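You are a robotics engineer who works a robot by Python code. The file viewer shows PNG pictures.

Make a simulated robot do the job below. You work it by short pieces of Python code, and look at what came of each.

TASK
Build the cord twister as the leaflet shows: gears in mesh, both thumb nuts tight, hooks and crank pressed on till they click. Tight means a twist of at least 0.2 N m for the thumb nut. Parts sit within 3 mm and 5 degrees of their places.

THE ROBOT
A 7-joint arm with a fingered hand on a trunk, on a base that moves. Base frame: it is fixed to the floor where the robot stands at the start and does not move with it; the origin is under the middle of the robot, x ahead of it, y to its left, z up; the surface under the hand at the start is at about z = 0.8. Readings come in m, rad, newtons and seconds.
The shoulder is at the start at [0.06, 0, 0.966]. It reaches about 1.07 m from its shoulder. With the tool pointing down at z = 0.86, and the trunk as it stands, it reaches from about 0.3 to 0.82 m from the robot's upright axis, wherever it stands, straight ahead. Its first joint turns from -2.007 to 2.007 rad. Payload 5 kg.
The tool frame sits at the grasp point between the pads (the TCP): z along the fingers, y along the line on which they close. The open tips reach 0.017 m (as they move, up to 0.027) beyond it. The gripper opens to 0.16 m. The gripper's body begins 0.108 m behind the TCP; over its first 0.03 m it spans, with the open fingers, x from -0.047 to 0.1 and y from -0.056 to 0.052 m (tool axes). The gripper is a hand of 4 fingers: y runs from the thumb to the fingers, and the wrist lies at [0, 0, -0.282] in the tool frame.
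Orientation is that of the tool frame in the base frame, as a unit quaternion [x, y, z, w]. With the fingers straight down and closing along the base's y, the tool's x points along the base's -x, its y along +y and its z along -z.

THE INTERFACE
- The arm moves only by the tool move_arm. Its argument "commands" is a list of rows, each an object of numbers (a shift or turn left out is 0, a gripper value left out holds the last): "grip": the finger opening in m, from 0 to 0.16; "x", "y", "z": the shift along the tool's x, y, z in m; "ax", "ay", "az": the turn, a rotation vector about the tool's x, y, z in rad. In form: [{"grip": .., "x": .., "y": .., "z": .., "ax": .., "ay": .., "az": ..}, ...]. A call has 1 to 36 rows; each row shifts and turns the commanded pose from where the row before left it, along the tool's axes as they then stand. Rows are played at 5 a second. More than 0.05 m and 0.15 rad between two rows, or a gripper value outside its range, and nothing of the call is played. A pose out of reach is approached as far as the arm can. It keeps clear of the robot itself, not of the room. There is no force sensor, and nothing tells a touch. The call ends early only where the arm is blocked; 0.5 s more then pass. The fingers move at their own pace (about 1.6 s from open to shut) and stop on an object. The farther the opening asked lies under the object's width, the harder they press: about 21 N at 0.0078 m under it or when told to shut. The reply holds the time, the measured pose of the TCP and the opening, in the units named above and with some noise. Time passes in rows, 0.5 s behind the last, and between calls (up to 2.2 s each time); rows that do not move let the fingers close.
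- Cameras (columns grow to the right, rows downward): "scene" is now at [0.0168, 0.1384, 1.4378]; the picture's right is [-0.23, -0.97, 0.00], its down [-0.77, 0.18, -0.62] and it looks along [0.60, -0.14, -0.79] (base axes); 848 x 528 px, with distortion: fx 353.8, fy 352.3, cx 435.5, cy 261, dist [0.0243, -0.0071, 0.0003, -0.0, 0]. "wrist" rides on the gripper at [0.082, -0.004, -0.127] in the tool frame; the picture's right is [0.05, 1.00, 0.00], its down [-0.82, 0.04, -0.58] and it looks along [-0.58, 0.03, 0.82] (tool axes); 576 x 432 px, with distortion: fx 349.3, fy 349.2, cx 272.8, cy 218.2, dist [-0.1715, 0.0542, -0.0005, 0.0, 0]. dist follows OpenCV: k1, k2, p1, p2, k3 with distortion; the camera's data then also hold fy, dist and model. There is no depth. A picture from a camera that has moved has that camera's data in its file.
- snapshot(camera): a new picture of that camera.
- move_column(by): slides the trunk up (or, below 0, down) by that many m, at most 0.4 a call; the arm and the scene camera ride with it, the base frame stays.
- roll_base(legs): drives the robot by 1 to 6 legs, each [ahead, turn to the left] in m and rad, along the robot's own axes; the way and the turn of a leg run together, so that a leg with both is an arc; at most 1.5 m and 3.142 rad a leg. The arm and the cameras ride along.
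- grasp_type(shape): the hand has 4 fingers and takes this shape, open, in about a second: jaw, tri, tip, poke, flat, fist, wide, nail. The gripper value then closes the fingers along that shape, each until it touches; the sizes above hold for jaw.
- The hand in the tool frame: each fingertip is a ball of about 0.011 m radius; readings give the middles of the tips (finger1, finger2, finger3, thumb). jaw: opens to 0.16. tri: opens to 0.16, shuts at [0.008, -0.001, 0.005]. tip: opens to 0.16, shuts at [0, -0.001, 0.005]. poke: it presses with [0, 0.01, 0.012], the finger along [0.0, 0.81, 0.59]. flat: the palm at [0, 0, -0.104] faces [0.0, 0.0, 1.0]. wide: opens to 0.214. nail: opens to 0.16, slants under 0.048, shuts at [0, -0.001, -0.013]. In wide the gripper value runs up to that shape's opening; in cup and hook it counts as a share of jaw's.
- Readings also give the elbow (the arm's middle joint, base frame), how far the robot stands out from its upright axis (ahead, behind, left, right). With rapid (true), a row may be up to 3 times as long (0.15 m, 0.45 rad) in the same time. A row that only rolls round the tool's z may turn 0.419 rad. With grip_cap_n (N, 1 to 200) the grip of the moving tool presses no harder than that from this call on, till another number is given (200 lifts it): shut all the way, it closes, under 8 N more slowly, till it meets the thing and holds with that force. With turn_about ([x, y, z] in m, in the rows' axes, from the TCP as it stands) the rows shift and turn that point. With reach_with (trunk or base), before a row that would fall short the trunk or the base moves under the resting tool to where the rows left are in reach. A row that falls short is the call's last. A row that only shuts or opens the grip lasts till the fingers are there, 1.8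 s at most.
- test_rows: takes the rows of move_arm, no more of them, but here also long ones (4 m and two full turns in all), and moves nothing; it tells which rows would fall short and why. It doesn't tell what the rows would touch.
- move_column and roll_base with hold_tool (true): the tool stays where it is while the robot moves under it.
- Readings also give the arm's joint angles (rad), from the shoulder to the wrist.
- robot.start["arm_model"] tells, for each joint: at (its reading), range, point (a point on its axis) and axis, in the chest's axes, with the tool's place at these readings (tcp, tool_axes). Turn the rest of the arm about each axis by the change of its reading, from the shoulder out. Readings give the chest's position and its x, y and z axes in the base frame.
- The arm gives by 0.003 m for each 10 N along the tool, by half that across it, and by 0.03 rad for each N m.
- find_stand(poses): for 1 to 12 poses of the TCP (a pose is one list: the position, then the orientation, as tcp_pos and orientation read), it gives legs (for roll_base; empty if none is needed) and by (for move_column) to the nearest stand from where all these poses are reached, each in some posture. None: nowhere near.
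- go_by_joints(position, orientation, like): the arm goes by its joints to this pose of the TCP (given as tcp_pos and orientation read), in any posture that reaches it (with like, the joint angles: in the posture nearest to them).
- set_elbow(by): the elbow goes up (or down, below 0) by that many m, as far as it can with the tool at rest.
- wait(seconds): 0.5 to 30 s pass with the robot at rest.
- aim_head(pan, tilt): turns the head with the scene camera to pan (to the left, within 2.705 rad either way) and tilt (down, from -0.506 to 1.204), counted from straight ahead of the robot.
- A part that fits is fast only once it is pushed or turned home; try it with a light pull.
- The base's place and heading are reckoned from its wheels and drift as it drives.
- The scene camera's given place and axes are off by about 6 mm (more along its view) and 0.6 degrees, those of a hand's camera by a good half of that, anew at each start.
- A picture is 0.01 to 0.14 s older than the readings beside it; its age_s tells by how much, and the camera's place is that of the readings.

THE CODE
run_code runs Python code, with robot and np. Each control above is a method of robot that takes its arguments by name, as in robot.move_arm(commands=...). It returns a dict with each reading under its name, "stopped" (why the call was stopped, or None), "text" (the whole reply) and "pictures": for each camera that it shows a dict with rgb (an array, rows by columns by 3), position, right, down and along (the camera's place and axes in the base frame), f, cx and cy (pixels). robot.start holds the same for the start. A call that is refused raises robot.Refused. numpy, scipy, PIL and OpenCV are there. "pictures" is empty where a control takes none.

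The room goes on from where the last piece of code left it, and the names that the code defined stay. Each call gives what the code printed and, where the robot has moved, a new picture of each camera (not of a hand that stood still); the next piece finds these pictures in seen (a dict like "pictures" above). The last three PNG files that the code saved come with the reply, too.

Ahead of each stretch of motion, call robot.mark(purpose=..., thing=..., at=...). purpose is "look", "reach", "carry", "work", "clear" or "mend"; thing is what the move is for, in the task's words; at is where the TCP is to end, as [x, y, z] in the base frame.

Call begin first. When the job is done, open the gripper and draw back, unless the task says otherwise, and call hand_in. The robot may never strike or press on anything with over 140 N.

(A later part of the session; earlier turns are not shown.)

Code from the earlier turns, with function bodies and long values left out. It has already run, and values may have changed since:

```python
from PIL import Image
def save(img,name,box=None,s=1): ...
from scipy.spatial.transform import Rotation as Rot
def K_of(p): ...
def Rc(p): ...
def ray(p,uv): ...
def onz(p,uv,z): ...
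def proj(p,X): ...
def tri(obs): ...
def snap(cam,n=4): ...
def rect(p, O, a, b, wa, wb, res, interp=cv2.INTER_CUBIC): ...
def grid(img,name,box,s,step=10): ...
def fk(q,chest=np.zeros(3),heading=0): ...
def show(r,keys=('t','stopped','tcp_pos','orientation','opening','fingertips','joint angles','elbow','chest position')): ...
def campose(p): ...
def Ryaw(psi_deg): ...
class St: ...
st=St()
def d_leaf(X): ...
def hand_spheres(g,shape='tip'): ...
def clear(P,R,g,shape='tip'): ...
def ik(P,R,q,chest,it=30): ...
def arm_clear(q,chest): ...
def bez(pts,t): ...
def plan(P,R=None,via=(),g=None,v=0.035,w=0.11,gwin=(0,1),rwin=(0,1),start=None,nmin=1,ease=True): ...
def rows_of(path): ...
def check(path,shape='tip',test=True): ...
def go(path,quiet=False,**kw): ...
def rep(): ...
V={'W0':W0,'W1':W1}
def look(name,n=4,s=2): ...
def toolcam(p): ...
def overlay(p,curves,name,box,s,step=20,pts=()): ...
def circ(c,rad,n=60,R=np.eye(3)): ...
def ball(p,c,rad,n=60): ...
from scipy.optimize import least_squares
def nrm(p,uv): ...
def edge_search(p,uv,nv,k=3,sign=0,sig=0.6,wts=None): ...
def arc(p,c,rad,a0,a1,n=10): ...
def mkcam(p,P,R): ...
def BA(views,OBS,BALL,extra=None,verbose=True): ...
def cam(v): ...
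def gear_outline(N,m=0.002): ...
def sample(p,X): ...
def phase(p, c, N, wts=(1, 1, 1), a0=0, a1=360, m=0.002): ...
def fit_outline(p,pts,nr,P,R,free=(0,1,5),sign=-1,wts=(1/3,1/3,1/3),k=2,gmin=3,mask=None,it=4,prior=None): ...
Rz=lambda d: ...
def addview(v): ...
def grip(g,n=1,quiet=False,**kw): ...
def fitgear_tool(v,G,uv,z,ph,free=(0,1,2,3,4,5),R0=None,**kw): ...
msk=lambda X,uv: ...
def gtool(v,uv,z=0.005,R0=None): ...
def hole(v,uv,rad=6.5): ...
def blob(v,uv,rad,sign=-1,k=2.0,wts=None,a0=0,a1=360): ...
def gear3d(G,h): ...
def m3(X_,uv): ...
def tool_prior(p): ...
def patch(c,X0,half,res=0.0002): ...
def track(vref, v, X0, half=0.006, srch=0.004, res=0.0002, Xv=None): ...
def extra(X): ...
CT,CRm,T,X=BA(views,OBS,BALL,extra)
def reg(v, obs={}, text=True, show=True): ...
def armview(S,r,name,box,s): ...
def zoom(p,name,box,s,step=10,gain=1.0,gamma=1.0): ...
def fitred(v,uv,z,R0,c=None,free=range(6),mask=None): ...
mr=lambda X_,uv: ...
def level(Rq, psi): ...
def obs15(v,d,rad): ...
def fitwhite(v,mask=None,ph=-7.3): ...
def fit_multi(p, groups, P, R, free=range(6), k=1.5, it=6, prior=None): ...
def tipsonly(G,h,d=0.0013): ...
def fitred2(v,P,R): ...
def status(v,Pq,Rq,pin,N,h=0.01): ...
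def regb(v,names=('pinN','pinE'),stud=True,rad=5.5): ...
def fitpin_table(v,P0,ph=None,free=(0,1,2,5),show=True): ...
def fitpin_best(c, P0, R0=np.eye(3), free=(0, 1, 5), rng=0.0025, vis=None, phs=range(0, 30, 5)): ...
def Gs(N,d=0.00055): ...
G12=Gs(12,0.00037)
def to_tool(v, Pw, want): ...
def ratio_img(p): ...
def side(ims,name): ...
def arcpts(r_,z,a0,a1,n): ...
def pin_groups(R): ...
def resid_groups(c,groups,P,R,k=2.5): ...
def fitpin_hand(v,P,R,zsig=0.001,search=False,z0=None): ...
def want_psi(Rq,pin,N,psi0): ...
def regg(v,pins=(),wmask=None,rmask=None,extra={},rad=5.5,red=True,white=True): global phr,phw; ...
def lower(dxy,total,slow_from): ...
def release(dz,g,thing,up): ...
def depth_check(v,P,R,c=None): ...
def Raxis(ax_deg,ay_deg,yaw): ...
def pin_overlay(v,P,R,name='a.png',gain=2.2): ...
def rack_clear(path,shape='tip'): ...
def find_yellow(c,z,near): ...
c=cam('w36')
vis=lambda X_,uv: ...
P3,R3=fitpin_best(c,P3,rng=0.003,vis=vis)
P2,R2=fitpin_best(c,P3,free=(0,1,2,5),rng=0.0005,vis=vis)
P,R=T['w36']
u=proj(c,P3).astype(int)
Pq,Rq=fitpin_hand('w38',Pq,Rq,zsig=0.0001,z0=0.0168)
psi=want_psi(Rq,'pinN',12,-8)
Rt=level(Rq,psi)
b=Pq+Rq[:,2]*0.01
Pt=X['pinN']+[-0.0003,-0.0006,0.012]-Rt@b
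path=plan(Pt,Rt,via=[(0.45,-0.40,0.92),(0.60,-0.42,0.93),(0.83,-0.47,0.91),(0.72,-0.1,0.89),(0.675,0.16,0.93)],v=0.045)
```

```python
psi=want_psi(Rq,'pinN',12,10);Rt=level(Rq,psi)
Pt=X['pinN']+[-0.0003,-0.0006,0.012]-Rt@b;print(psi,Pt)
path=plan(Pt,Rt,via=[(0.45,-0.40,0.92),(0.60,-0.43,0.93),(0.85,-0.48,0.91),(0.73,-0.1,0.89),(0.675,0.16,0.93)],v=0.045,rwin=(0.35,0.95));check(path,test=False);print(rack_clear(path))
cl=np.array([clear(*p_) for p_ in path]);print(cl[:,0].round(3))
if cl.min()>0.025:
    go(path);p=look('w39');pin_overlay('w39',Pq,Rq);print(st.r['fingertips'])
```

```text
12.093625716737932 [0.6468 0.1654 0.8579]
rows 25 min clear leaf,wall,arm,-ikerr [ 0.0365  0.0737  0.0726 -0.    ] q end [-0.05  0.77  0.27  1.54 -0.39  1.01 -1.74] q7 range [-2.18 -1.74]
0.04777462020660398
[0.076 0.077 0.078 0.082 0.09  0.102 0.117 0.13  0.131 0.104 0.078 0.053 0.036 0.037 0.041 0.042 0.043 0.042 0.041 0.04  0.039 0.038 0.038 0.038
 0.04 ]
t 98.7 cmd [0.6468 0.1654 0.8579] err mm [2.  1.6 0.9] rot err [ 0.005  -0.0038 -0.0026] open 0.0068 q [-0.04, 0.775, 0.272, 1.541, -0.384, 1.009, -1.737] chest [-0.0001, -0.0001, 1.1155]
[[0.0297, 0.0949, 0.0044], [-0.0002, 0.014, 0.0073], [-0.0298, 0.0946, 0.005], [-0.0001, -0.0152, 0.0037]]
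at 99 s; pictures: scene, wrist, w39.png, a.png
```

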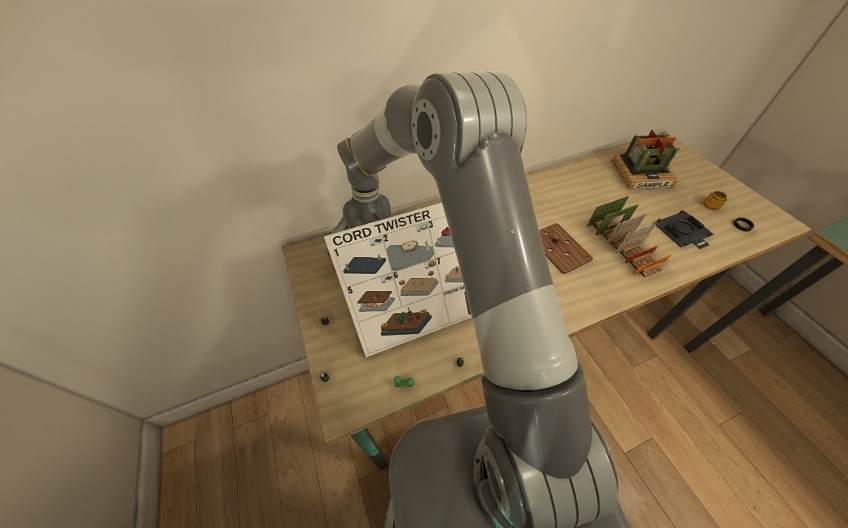

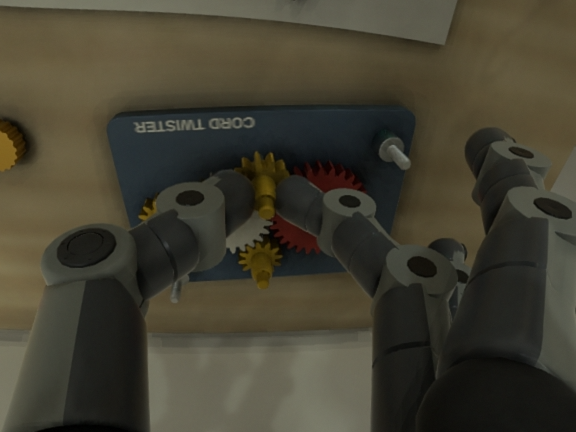

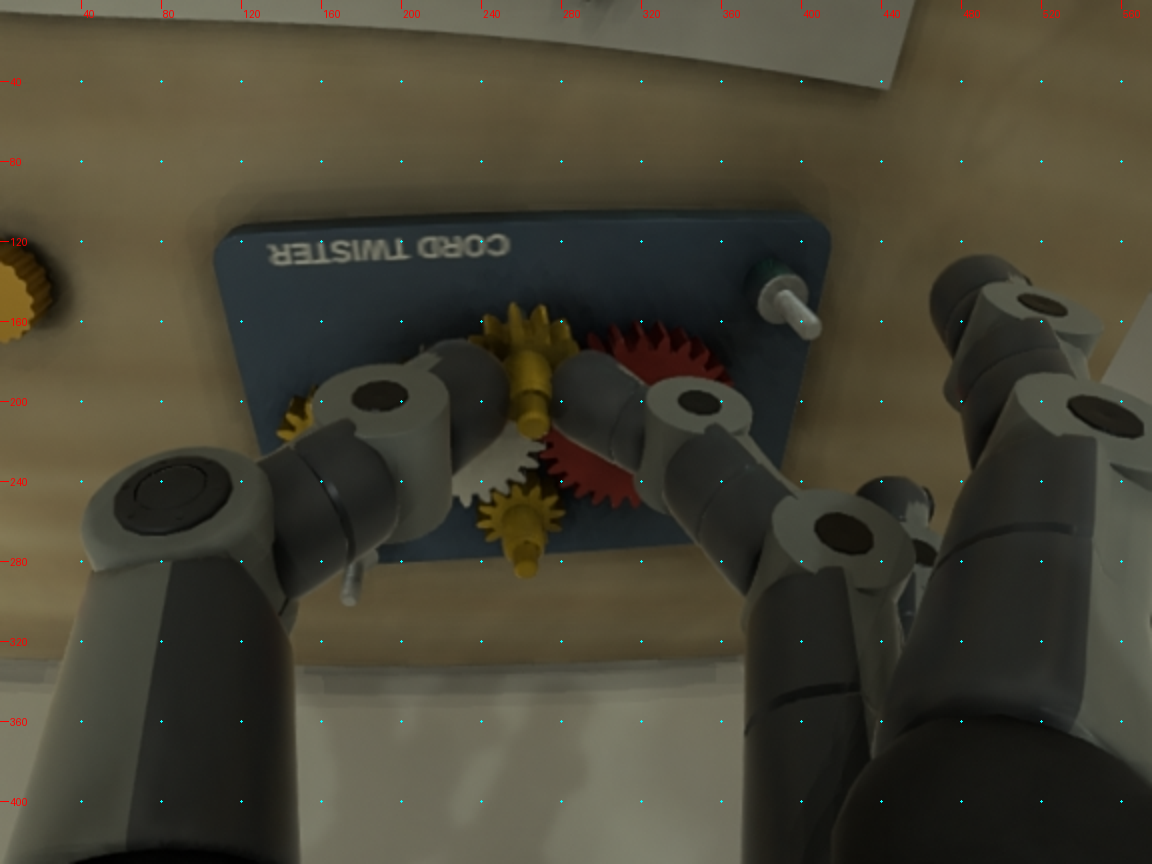

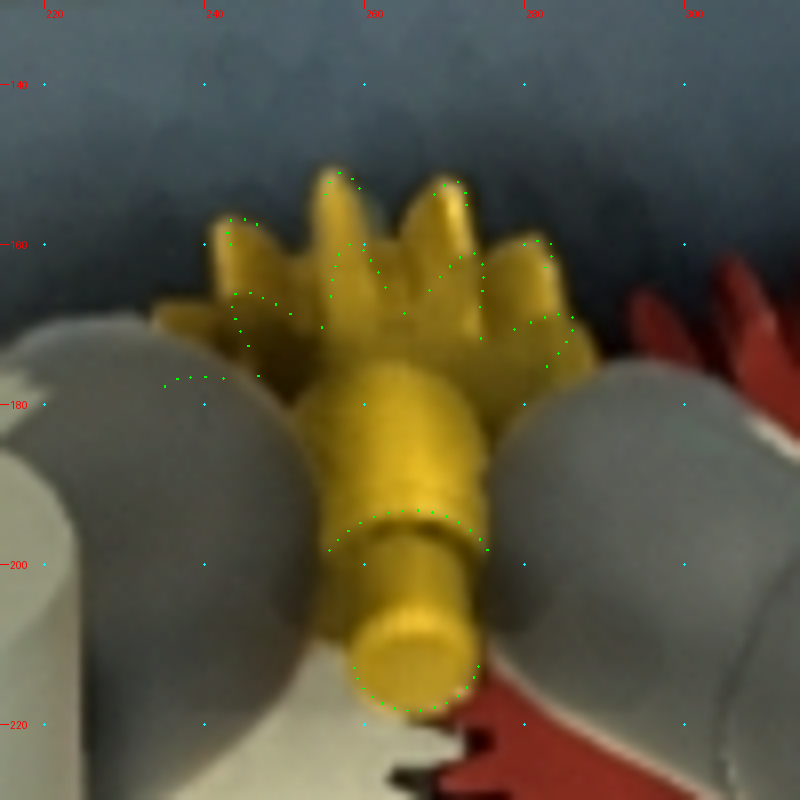

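```python
Pq=Pq+[0,-0.0003,0]
reg('w39');c=cam('w39')
def studview(v,name='a.png',ks=('studN','studF'),h=14):
    c=cam(v);ims=[]
    for k in ks:
        u=proj(c,X[k]);print(k,u)
        if not(5<u[0]<570 and 5<u[1]<427): continue
        ui=u.astype(int);q=dict(c);q['rgb']=np.clip(c['rgb']*1.6,0,255).astype(np.uint8)
        overlay(q,[circ(X[k],0.002,24)],'tmp.png',(max(ui[0]-h,0),max(ui[1]-h,0),ui[0]+h,ui[1]+h),18,5);ims.append(Image.open('tmp.png').copy())
    import os;os.remove('tmp.png');side(ims,name)
studview('w39')
d,e,ax=status('w39',Pq,Rq,'pinN',12)
```

```text
reg ['t0', 't1', 't2'] shift mm [-0.04  0.23  0.01  0.07  0.02 -0.14] res [-0.   0.1  0.1 -0.  -0.  -0. ] pose-cmd [0.96 1.03 0.36]
studN [406.0787 164.7774]
studF [173.568  300.1616]
pin-bottom mm [ -0.78  -0.27 -12.33] axis [ 0.0022  0.0052 -1.    ] gap off -4.23 turn needed 0.06
at 99 s; pictures: a.png
```

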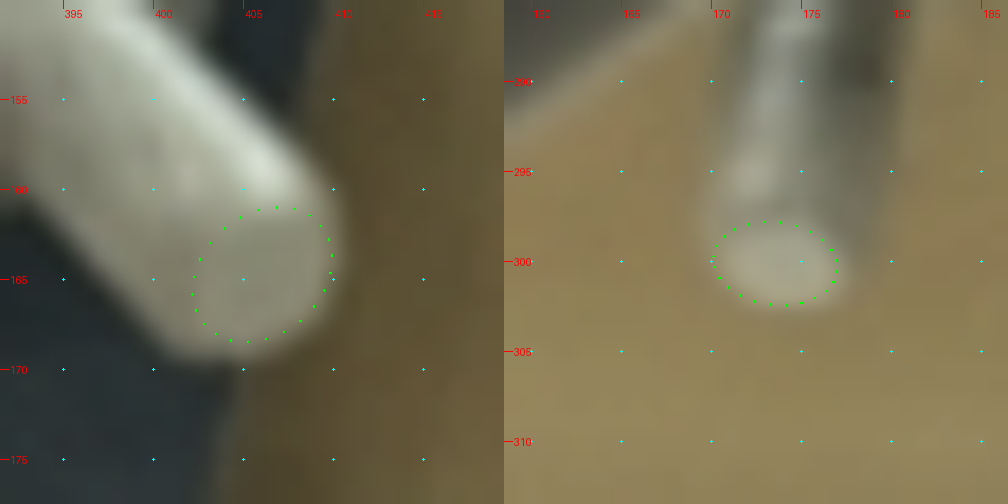

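```python
lower(d,0.0168,0.009);print(st.r['fingertips']);p=look('w40',s=0)
pin_overlay('w40',Pq,Rq,'b.png')
reg('w40');status('w40',Pq,Rq,'pinN',12)
grid(p['rgb'],'a.png',(120,100,420,320),4.5,20)
```

```text
t 100.9 cmd [0.646  0.1651 0.8411] err mm [ 0.  -0.3 -1.3] rot err [-0.0016  0.0017 -0.0043] open 0.0068 q [-0.045, 0.801, 0.264, 1.543, -0.386, 0.979, -1.721] chest [0.0, 0.0001, 1.1155]
[[0.0297, 0.0949, 0.0044], [-0.0002, 0.014, 0.0073], [-0.0298, 0.0946, 0.005], [-0.0001, -0.0152, 0.0037]]
reg ['t0', 't1', 't2'] shift mm [ 0.77  0.38  0.11  0.05 -0.08  0.09] res [-0.   0.  -0.   0.   0.1  0. ] pose-cmd [ 0.78  0.64 -0.46]
pin-bottom mm [0.29 0.57 5.29] axis [-0.002  -0.0016 -1.    ] gap off -4.23 turn needed 0.17
at 101 s; pictures: scene, wrist, b.png, a.png
```

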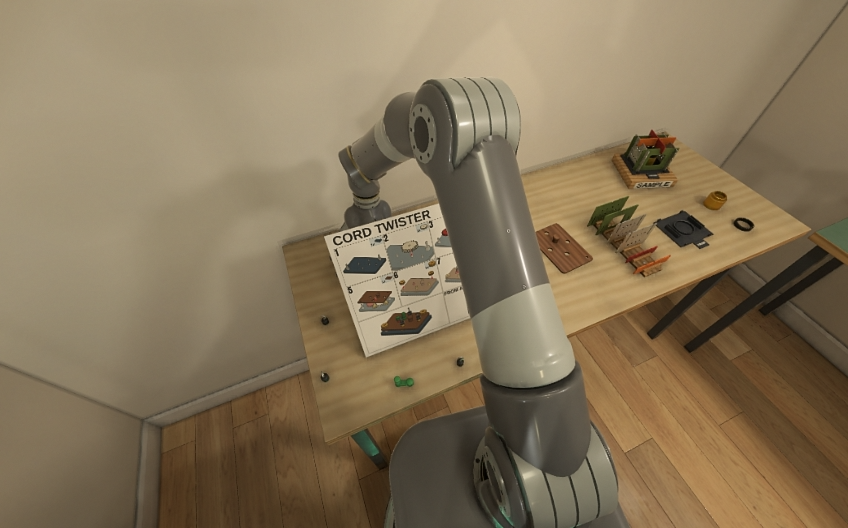

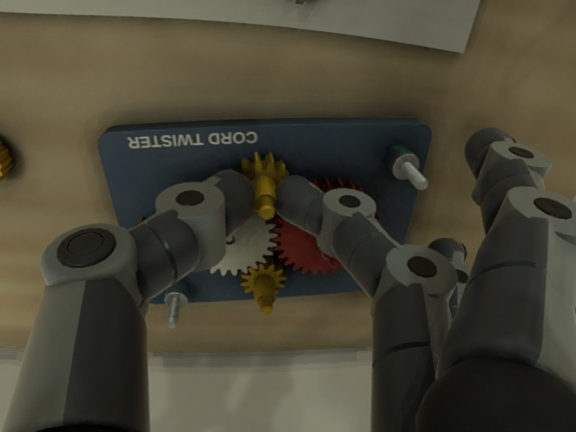

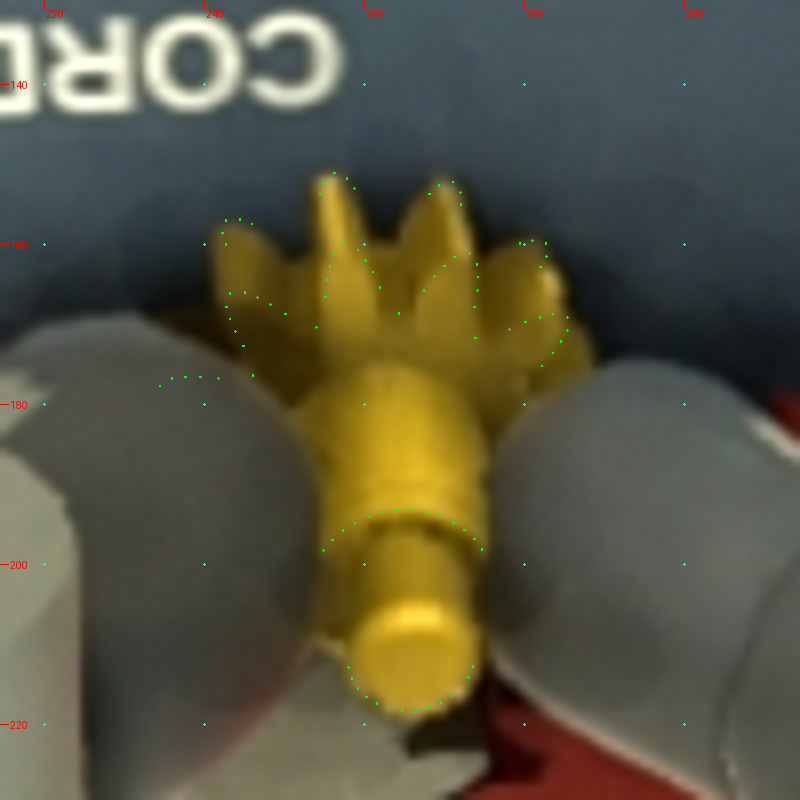

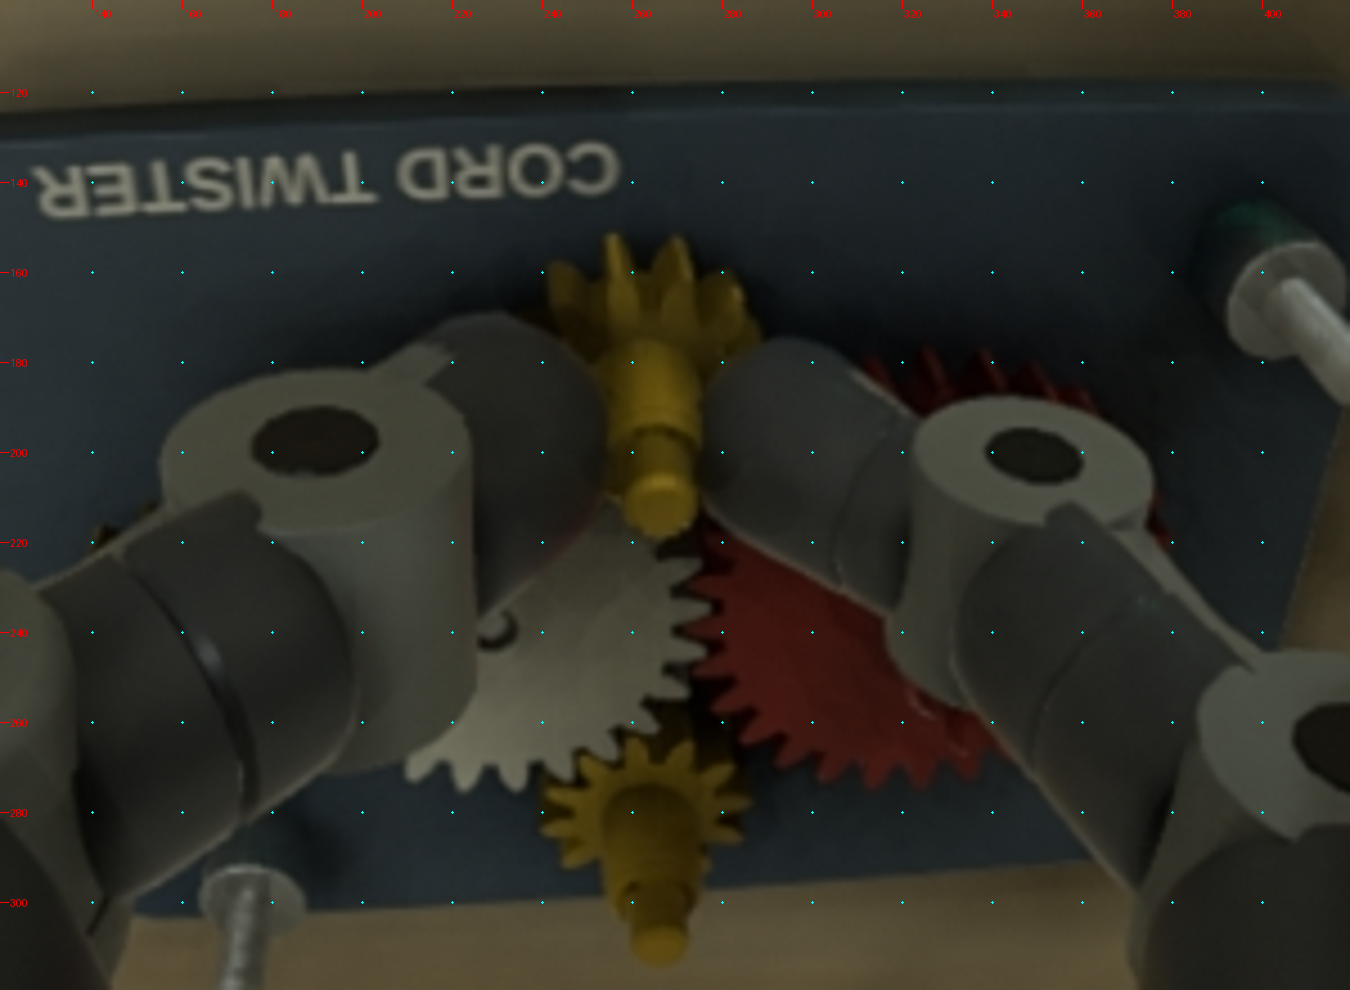

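```python
release(0.0004,0.026,'yellow pinion',[0.70,0.13,0.90])
path=plan([0.700,0.14,0.905],Ryaw(5),via=[st.P+[0,0,0.045]],v=0.025);check(path,test=False);go(path);p=look('w41',s=0)
reg('w41');phw=phase(cam('w41'),X['wc'],24)[0];phr=phase(cam('w41'),X['rc'],28,wts=(1,-1,0))[0]
regg('w41');c=cam('w41');cur=[]
for k in ('pinE','pinN','pinF'):
    Pf,Rf=fitpin_best(c,[*X[k][:2],0.8218],free=(0,1,2,5),rng=0.001);print(k,X[k]);cur+=[circ(Pf+[0,0,0.0225],0.0025,20)]
overlay(c,cur,'a.png',(160,0,480,200),4.5)
```

```text
t 102.9 cmd [0.646  0.1651 0.8407] err mm [ 0.  -0.4 -0.7] rot err [-0.0016  0.0017 -0.0043] open 0.0244 q [-0.047, 0.801, 0.264, 1.543, -0.387, 0.979, -1.719] chest [-0.0001, 0.0, 1.1155]
rows 5 min clear leaf,wall,arm,-ikerr [ 0.0373  0.0662  0.0695 -0.    ] q end [-0.1   0.79  0.18  1.35 -0.48  1.19 -1.68] q7 range [-1.71 -1.68]
t 104.5 cmd [0.7   0.14  0.905] err mm [0.7 0.7 0.6] rot err [-0.0001  0.002  -0.0012] open 0.0244 q [-0.101, 0.794, 0.183, 1.344, -0.482, 1.196, -1.676] chest [-0.0001, -0.0001, 1.1155]
reg ['t0', 't1', 't2'] shift mm [ 0.03  0.18 -0.22  0.08 -0.08  0.11] res [-0.1 -0.   0.  -0.   0.1  0.1] pose-cmd [ 0.86  0.98 -0.14]
white 5.85 {'n': 240, 'rms': 0.16, 'bias': np.float64(0.37)}
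red 4.02 {'n': 280, 'rms': 0.24, 'bias': np.float64(0.36)}
reg ['wc', 'rc', 't0', 't1', 't2'] shift mm [-0.06  0.34 -0.36 -0.03 -0.17  1.35] res [ 0.2 -0.3  0.2 -0.1 -0.2  0.1 -0.1  0.1 -0.   0.1] pose-cmd [ 0.78  1.13 -0.28]
pinion [0.691  0.1214 0.8216] [ 0.    0.   19.03] {'n': [89], 'rms': 0.27, 'bias': array([0.17])} 14.5
pinE [0.6911 0.1214 0.819 ]
pinion [0.6466 0.1661 0.8214] [ 0.    0.   21.59] {'n': [88], 'rms': 0.22, 'bias': array([0.22])} 14.9
pinN [0.6468 0.1664 0.819 ]
pinion [0.7078 0.1821 0.8216] [ 0.    0.   20.24] {'n': [92], 'rms': 0.25, 'bias': array([0.22])} 14.8
pinF [0.7078 0.1822 0.8191]
at 105 s; pictures: scene, wrist, a.png
```

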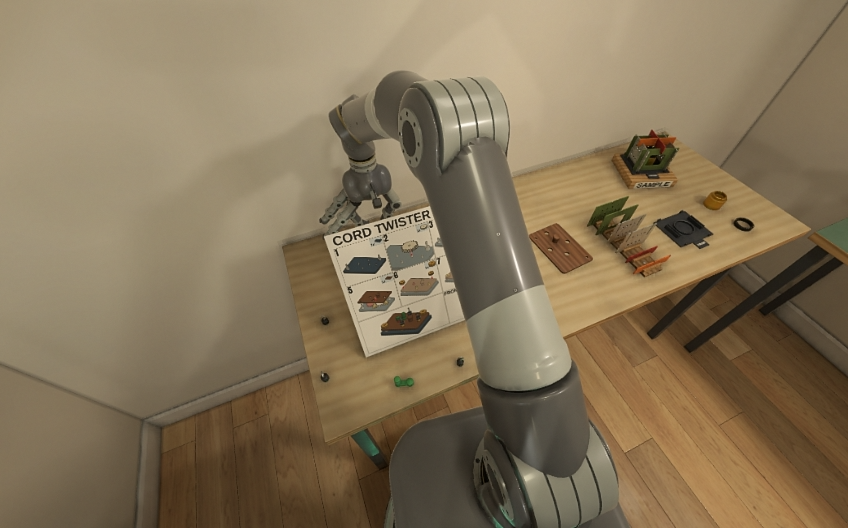

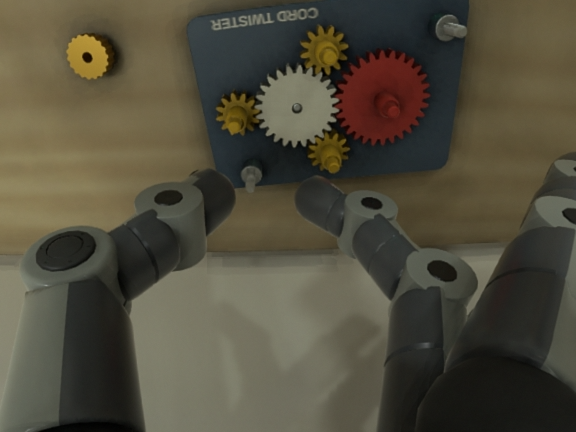

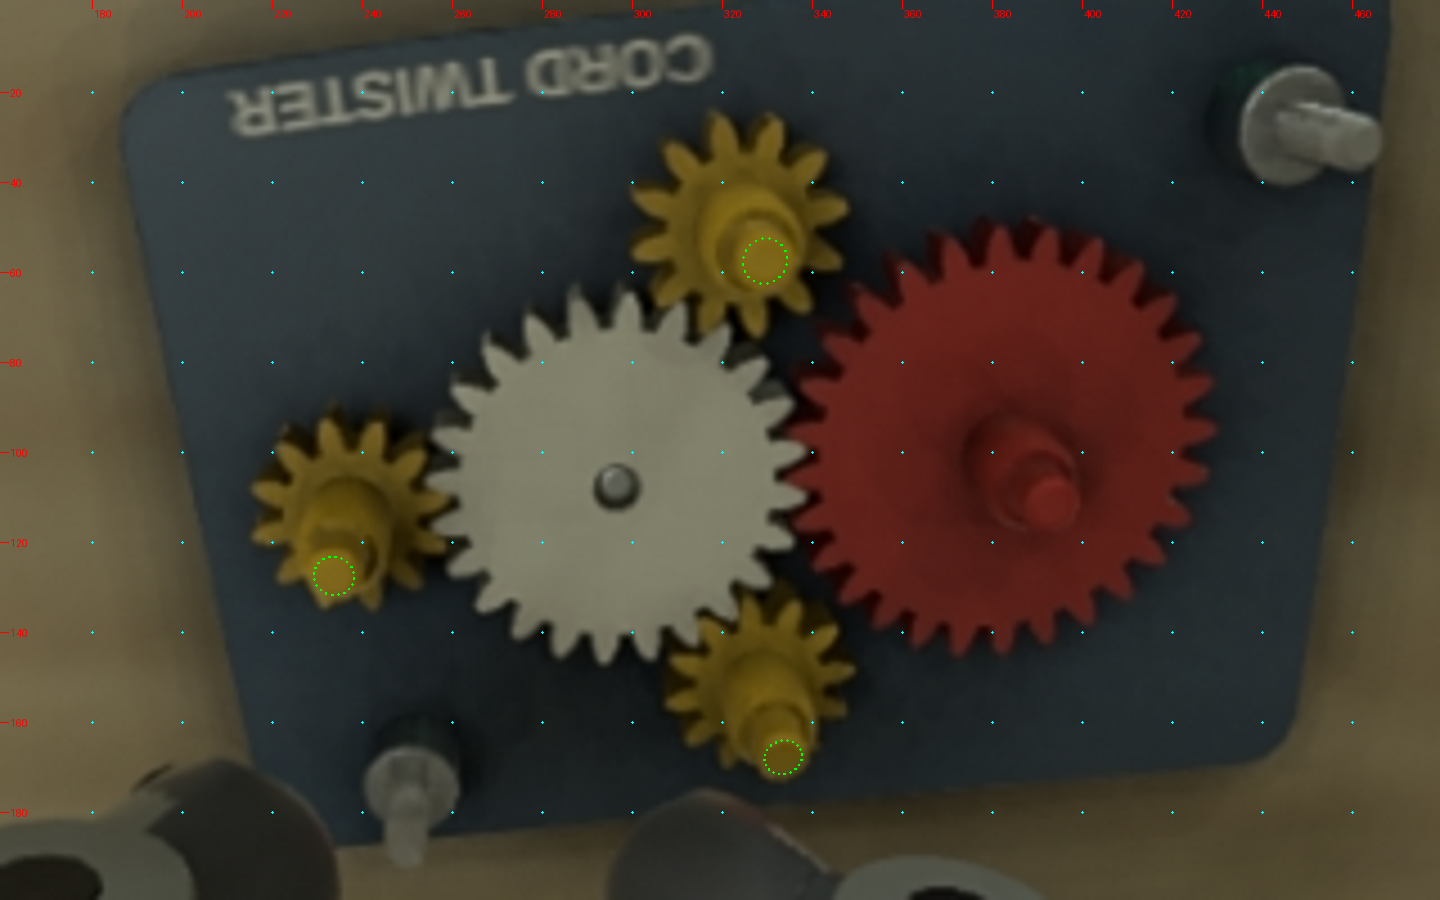

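```python
c=cam('W1')
H={k:onz(c,uv,0.8035) for k,uv in dict(E=(70.7,57.2),A=(37.3,27),B=(72.7,15.2),sm=(92.5,48.2)).items()}
print(H);C0=(H['E']+H['A']+H['B'])/3;print(C0,{k:(round(np.linalg.norm((v-C0)[:2])*1e3,1),round(np.degrees(np.arctan2(*(v-C0)[1::-1])),1)) for k,v in H.items()})
print('E from near views',onz(cam('w29'),(236.5,12),0.8035),onz(cam('w2'),(14.5,11),0.8035),onz(cam('w35'),(319.5,284),0.8035),onz(cam('w35'),(370.5,325),0.8035))
for h in (0.015,0.02,0.025): print(h,proj(c,C0+[0,0,h]))
cc=cam('w39');print('collar',[(z,np.round(proj(cc,[*X['studN'][:2],z]),1)) for z in (0.822,0.824,0.826)])
grid(V['w39']['rgb'],'a.png',(365,120,425,180),14,5)
ch=np.array(st.r['chest position'])
def sweep(P,psis,q0,psi0):
    q=np.array(q0);out=[]
    for ps in psis:
        for s in np.linspace(psi0,ps,int(abs(ps-psi0)/8)+2): q,e=ik(np.array(P),Ryaw(s),q,ch)
        psi0=ps;out.append((ps,np.round(q,2).tolist(),np.round(clear(np.array(P),Ryaw(ps),0.02),3).tolist(),round(arm_clear(q,ch),3)))
    return out
for o in sweep([*C0[:2],0.822],[0,30,-30,-60,-90,-120,-150,-180,-210],V['w29']['r']['joint angles'],-15): print(o)
for o in sweep([0.682,0.157,0.848],[0,45,90,0,-45,-60,-90,-120,-150,-180,-210,-240,-270],V['w12']['r']['joint angles'],-15): print(o)
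```

```text
{'E': array([ 0.6344, -0.3425,  0.8035]), 'A': array([ 0.5891, -0.3869,  0.8035]), 'B': array([ 0.5736, -0.3257,  0.8035]), 'sm': array([ 0.6214, -0.3033,  0.8035])}
[ 0.599  -0.3517  0.8035] {'E': (np.float64(36.6), np.float64(14.6)), 'A': (np.float64(36.6), np.float64(-105.8)), 'B': (np.float64(36.4), np.float64(134.4)), 'sm': (np.float64(53.3), np.float64(65.1))}
E from near views [ 0.6337 -0.3433  0.8035] [ 0.6344 -0.3426  0.8035] [ 0.5225 -0.4125  0.8035] [ 0.5887 -0.3869  0.8035]
0.015 [55.0824 34.8637]
0.02 [53.3031 35.3183]
0.025 [51.4947 35.7806]
collar [(0.822, array([390.7, 148.4])), (0.824, array([392.1, 149.9])), (0.826, array([393.6, 151.5]))]
(0, [0.68, 0.88, 0.16, 1.42, -0.43, 1.0, -2.31], [0.092, 0.248], np.float64(0.119))
(30, [0.75, 0.89, 0.27, 1.42, -0.55, 1.02, -2.77], [0.068, 0.254], np.float64(0.121))
(-30, [0.61, 0.88, 0.05, 1.42, -0.32, 0.99, -1.86], [0.104, 0.197], np.float64(0.117))
(-60, [0.53, 0.88, -0.07, 1.42, -0.19, 0.99, -1.41], [0.077, 0.173], np.float64(0.114))
(-90, [0.45, 0.88, -0.19, 1.42, -0.07, 1.0, -0.97], [0.083, 0.173], np.float64(0.111))
(-120, [0.37, 0.9, -0.32, 1.42, 0.05, 1.02, -0.54], [0.117, 0.186], np.float64(0.106))
(-150, [0.29, 0.93, -0.44, 1.42, 0.17, 1.05, -0.1], [0.119, 0.214], np.float64(0.101))
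(-180, [0.21, 0.96, -0.57, 1.42, 0.29, 1.1, 0.33], [0.119, 0.208], np.float64(0.095))
(-210, [0.14, 1.01, -0.7, 1.42, 0.4, 1.15, 0.77], [0.119, 0.225], np.float64(0.087))
(0, [-0.13, 0.84, 0.18, 1.43, -0.46, 1.05, -1.49], [0.071, 0.075], np.float64(0.081))
(45, [-0.02, 0.86, 0.34, 1.43, -0.62, 1.07, -2.19], [0.088, 0.081], np.float64(0.081))
(90, [0.07, 0.89, 0.49, 1.43, -0.77, 1.1, -2.9], [0.09, 0.081], np.float64(0.08))
(0, [-0.12, 0.84, 0.19, 1.43, -0.46, 1.05, -1.49], [0.071, 0.075], np.float64(0.081))
(-45, [-0.24, 0.83, 0.02, 1.43, -0.3, 1.04, -0.8], [0.09, 0.008], np.float64(0.081))
(-60, [-0.27, 0.83, -0.04, 1.43, -0.24, 1.04, -0.58], [0.09, -0.0], np.float64(0.081))
(-90, [-0.35, 0.84, -0.16, 1.43, -0.13, 1.04, -0.13], [0.09, -0.001], np.float64(0.081))
(-120, [-0.44, 0.85, -0.29, 1.43, -0.01, 1.06, 0.31], [0.09, 0.013], np.float64(0.08))
(-150, [-0.52, 0.87, -0.42, 1.43, 0.1, 1.08, 0.75], [0.09, 0.04], np.float64(0.079))
(-180, [-0.6, 0.9, -0.54, 1.43, 0.22, 1.12, 1.18], [0.09, 0.035], np.float64(0.077))
(-210, [-0.67, 0.95, -0.67, 1.43, 0.33, 1.17, 1.62], [0.09, 0.052], np.float64(0.074))
(-240, [-0.74, 1.0, -0.8, 1.43, 0.43, 1.23, 2.06], [0.09, 0.081], np.float64(0.071))
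(-270, [-0.8, 1.06, -0.92, 1.43, 0.53, 1.3, 2.5], [0.09, 0.081], np.float64(0.066))
at 105 s; pictures: a.png
```

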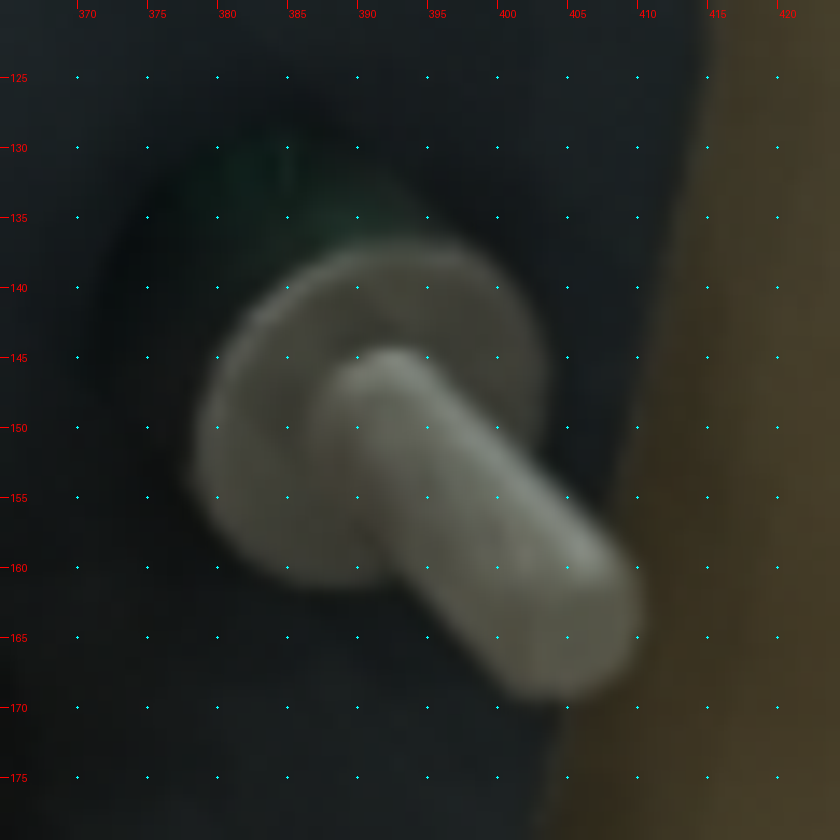

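```python
path=plan([C0[0],C0[1],0.885],Ryaw(-45.6),via=[(0.745,-0.1,0.905),(0.75,-0.37,0.92)],v=0.045,rwin=(0.4,1),g=0.04);check(path,test=False);print(rack_clear(path))
robot.mark(purpose='reach',thing='lid',at=[float(C0[0]),float(C0[1]),0.823])
go(path);p=look('w42');addview('w42');c=cam('w42');print('pose-cmd',(T['w42'][0]-st.P)*1e3,st.r['fingertips'])
```

```text
rows 18 min clear leaf,wall,arm,-ikerr [ 0.0382  0.0662  0.1139 -0.    ] q end [ 0.56  0.78 -0.03  1.41 -0.27  1.12 -1.67] q7 range [-2.04 -1.67]
0.0732054855885557
t 108.6 cmd [ 0.599  -0.3517  0.885 ] err mm [-0.9 -0.4 -0.6] rot err [ 0.0034  0.0029 -0.0008] open 0.0393 q [0.552, 0.787, -0.042, 1.405, -0.262, 1.117, -1.682] chest [0.0004, -0.0005, 1.117]
pose-cmd [ 0.1337  0.04   -0.6518] [[0.0297, 0.1246, -0.0154], [-0.0001, 0.0294, 0.0057], [-0.0299, 0.1246, -0.015], [-0.0004, -0.033, 0.0044]]
at 109 s; pictures: scene, wrist, w42.png
```

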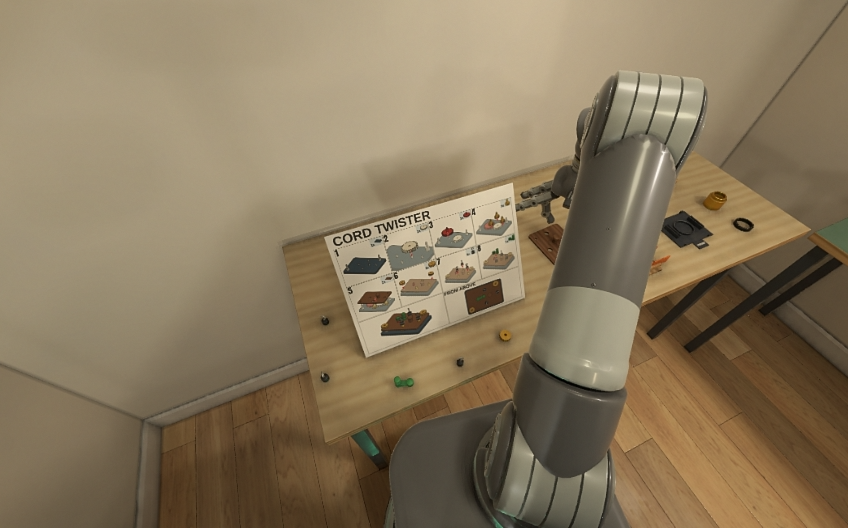

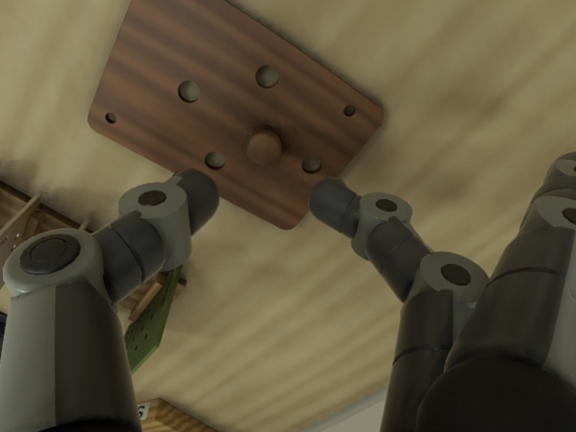

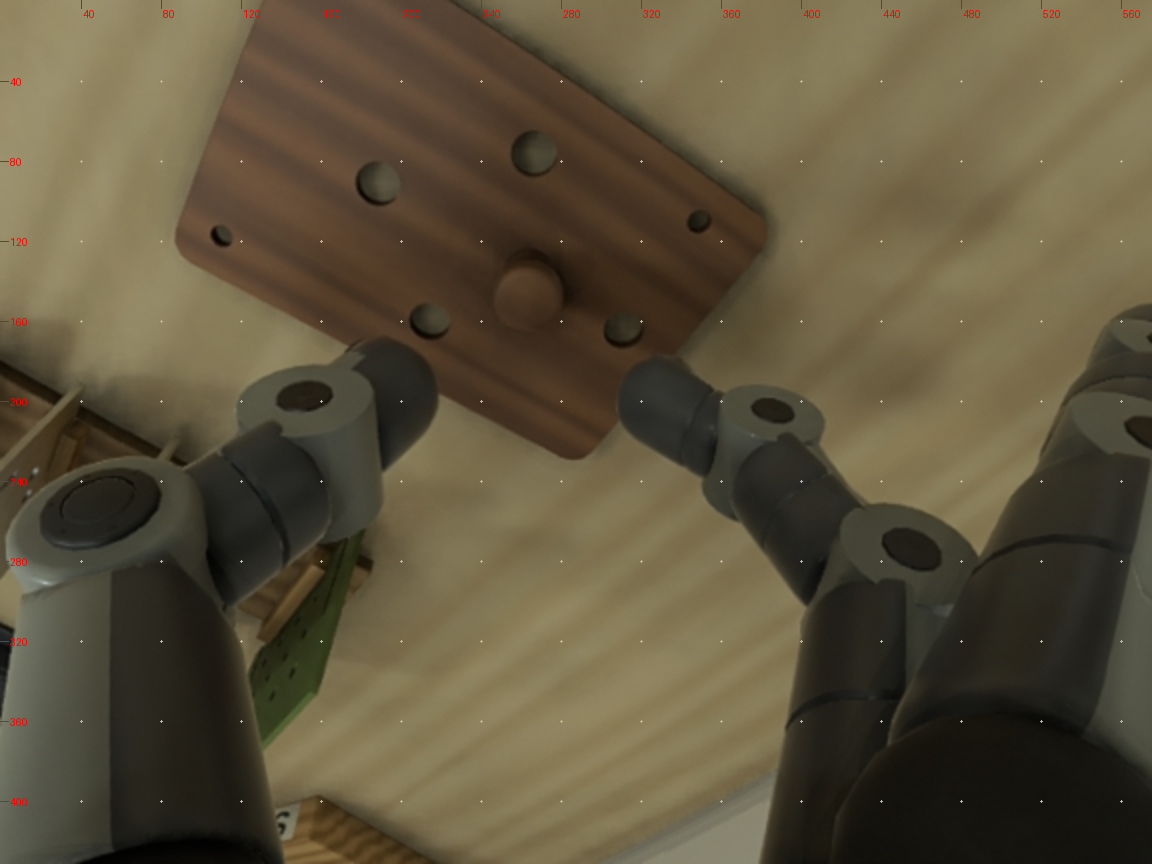

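```python
hE=-75.35
def toloc(k): return Rz(-hE)@np.r_[(X[k]-X['pinC'])[:2],0]
HL={k:toloc(k) for k in ('pinE','pinN','pinF','pinR','studN','studF')};print({k:np.round(v*1e3,2) for k,v in HL.items()})
HR={k:(0.0066 if k.startswith('pin') else 0.0035) for k in HL}
def lid_edges(c,P,R,k=2.5,skip=()):
    D={}
    for h in HL:
        if h in skip: continue
        a=np.linspace(0,2*np.pi,28,endpoint=False);nr=np.c_[np.cos(a),np.sin(a),0*a];pts=HL[h]+HR[h]*nr
        Xw=pts@R.T+P;uv=proj(c,Xw)
        if uv.min()<4 or uv[:,0].max()>571: continue
        u2=proj(c,(pts+1e-4*nr)@R.T+P);tg=proj(c,(pts+1e-4*np.cross([0,0,1],nr))@R.T+P)-uv;tg/=np.linalg.norm(tg,axis=1,keepdims=True)
        nv=np.c_[tg[:,1],-tg[:,0]];nv*=np.sign(((u2-uv)*nv).sum(1))[:,None]
        view=(Xw-c['position']);view/=np.linalg.norm(view,axis=1,keepdims=True);far=((nr@R.T)*view).sum(1)
        e1,g1,_=edge_search(c,uv,nv,k,1,wts=(1,-1,0));e2,g2,_=edge_search(c,uv,nv,k,1,wts=(1,0,0))
        e=np.where((far>0.15)[:,None],e2,e1);g=np.where(far>0.15,g2,g1);ok=(g>1.5)&((far>0.15)|(far<0.03))
        if ok.sum()>5: D[h]=(nr[ok],e[ok],nv[ok])
    return D
def fitlid(c,P,R,free=range(6),ks=(4,3,2,2),skip=(),fitr=False,name=None,box=(60,0,440,260),s=3.5):
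    free=list(free);P=np.array(P,float)
    for k in ks:
        D=lid_edges(c,P,R,k,skip)
        def ap(x):
            y=np.zeros(6);y[free]=x[:len(free)];return P+y[:3],Rot.from_rotvec(y[3:]).as_matrix()@R
        def f(x):
            P2,R2=ap(x);return np.concatenate([((proj(c,(HL[h]+(HR[h]+x[-1 if h.startswith('pin') else -2])*nr)@R2.T+P2)-e)*nv).sum(1) for h,(nr,e,nv) in D.items()]+[x[-2:]/0.001])
        so=least_squares(f,np.zeros(len(free)+2),loss='soft_l1',f_scale=0.3,x_scale=[0.001 if j<3 else 0.02 for j in free]+[0.001]*2);P,R=ap(so.x)
        if fitr:
            for h in HR: HR[h]+=so.x[-1 if h.startswith('pin') else -2]
    print('lid',np.round(P*1e3,2),'axis',np.round(np.degrees(R[:2,2]),2),'yaw',round(np.degrees(np.arctan2(R[1,0],R[0,0])),2),{h:len(d[0]) for h,d in D.items()},'rms',round(np.sqrt(np.mean(so.fun**2)),2),'dr',np.round(so.x[-2:]*1e3,2))
    if name: overlay(c,[circ(HL[h],HR[h],28)@R.T+P for h in HL],name,box,s)
    return P,R
Pl,Rl=fitlid(c,C0,Rz(14.4),free=(0,1,2,5),fitr=True,name='a.png');print(HR)
fitlid(c,Pl,Rl)
overlay(c,[circ(Pl,0.010),circ(Pl+[0,0,0.018],0.010)],'b.png',(230,110,300,180),12,10)
print('corners',[np.round(Rl.T@(onz(c,uv,Pl[2])-Pl)*1e3,1) for uv in ((240,8),(370,101),(370,137),(310,213),(260,217),(110,140),(92,105),(128,5))])
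```

```text
{'pinE': array([36.39,  0.01,  0.  ]), 'pinN': array([-18.4 , -31.47,   0.  ]), 'pinF': array([-18.24,  31.54,   0.  ]), 'pinR': array([-52.09,   0.11,   0.  ]), 'studN': array([-87.92, -39.56,   0.  ]), 'studF': array([34.61, 42.16,  0.  ])}
lid [ 597.8  -353.19  804.71] axis [0. 0.] yaw 14.65 {'pinE': 26, 'pinN': 25, 'pinF': 23, 'pinR': 25, 'studN': 25, 'studF': 24} rms 0.36 dr [-0.01 -0.  ]
{'pinE': np.float64(0.006550074062744236), 'pinN': np.float64(0.006550074062744236), 'pinF': np.float64(0.006550074062744236), 'pinR': np.float64(0.006550074062744236), 'studN': np.float64(0.003482062953084502), 'studF': np.float64(0.003482062953084502)}
lid [ 597.98 -353.29  804.2 ] axis [-0.07  0.97] yaw 14.48 {'pinE': 25, 'pinN': 25, 'pinF': 22, 'pinR': 25, 'studN': 26, 'studF': 24} rms 0.32 dr [0. 0.]
corners [array([-49.2,  55. ,   0. ]), array([41. , 53.5,  0. ]), array([56.1, 35.9,  0. ]), array([ 58.1, -31.4,   0. ]), array([ 30. , -53.5,   0. ]), array([-83.2, -54.3,   0. ]), array([-101.2,  -37.9,    0. ]), array([-102.,   26.,    0.])]
at 109 s; pictures: a.png, b.png
```

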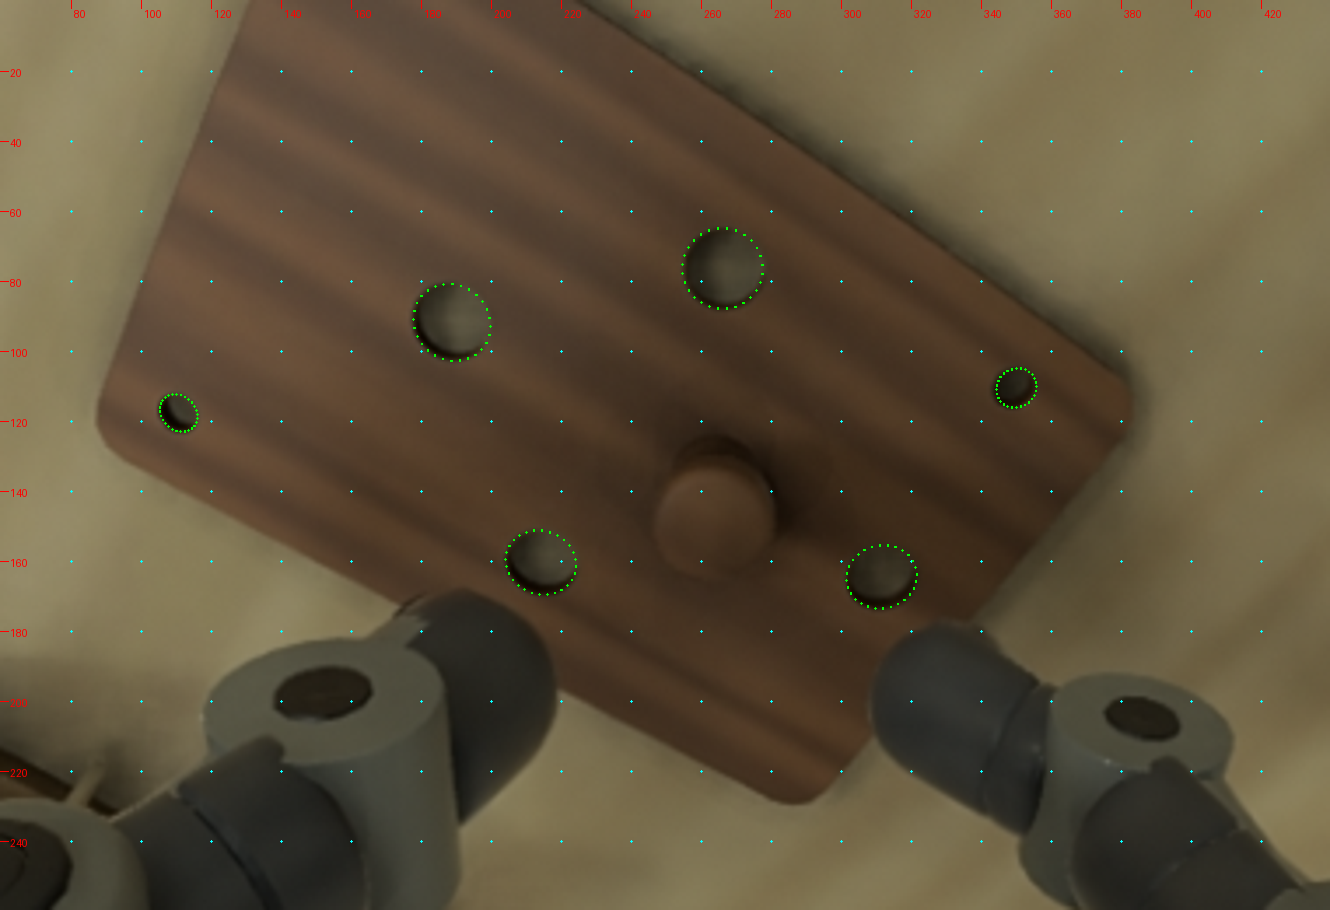

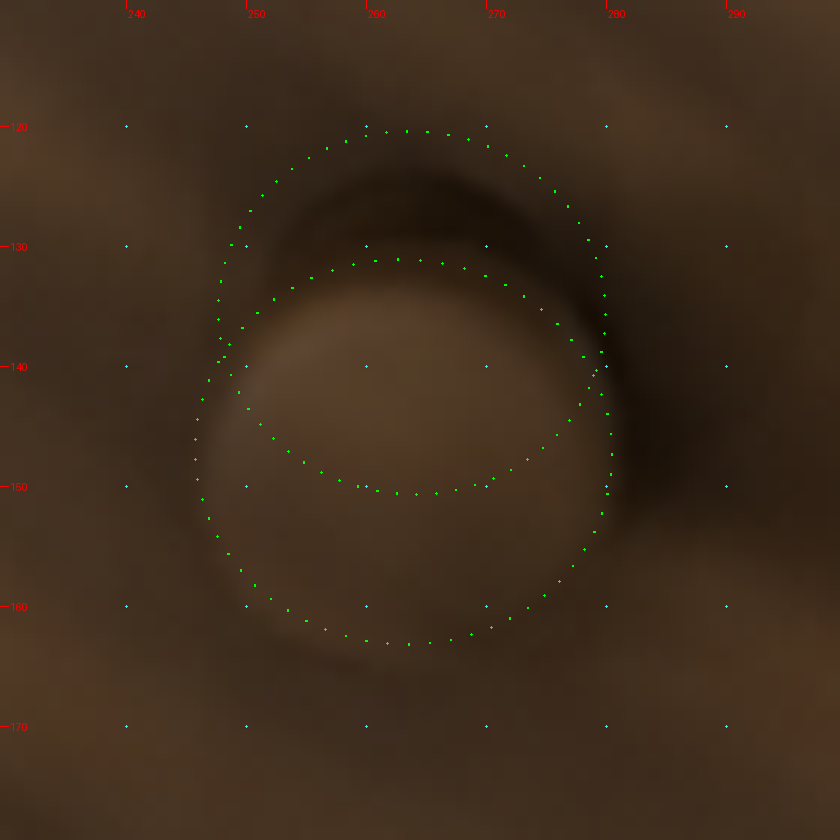

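```python
Pl[2]=0.8042;Pl=onz(c,proj(c,[0.5978,-0.35319,0.8047]),0.8042)
Pt=to_tool('w42',Pl,[0.0,-0.0005,0.0190]);print(Pt)
go(plan(Pt,Ryaw(-45.4),v=0.018,g=0.034));p=look('w43',s=0);addview('w43');P,R=T['w43']
SK=('pinE','pinN')
Ph,Rh=fitlid(toolcam(p),R.T@(Pl-P),R.T@Rl,skip=SK,name='a.png',box=(20,40,440,300),s=3.2)
```

```text
[ 0.5982 -0.3531  0.8239]
t 110.0 cmd [ 0.5982 -0.3531  0.8239] err mm [0.5 0.8 0.1] rot err [ 0.0023  0.0055 -0.0043] open 0.0324 q [0.559, 0.876, -0.035, 1.412, -0.232, 1.002, -1.646] chest [0.0001, -0.0004, 1.1171]
lid [-0.73 -0.26 20.52] axis [0.35 0.48] yaw 120.1 {'pinF': 24, 'pinR': 26, 'studN': 26, 'studF': 26} rms 0.31 dr [0.05 0.05]
at 110 s; pictures: scene, wrist, a.png
```

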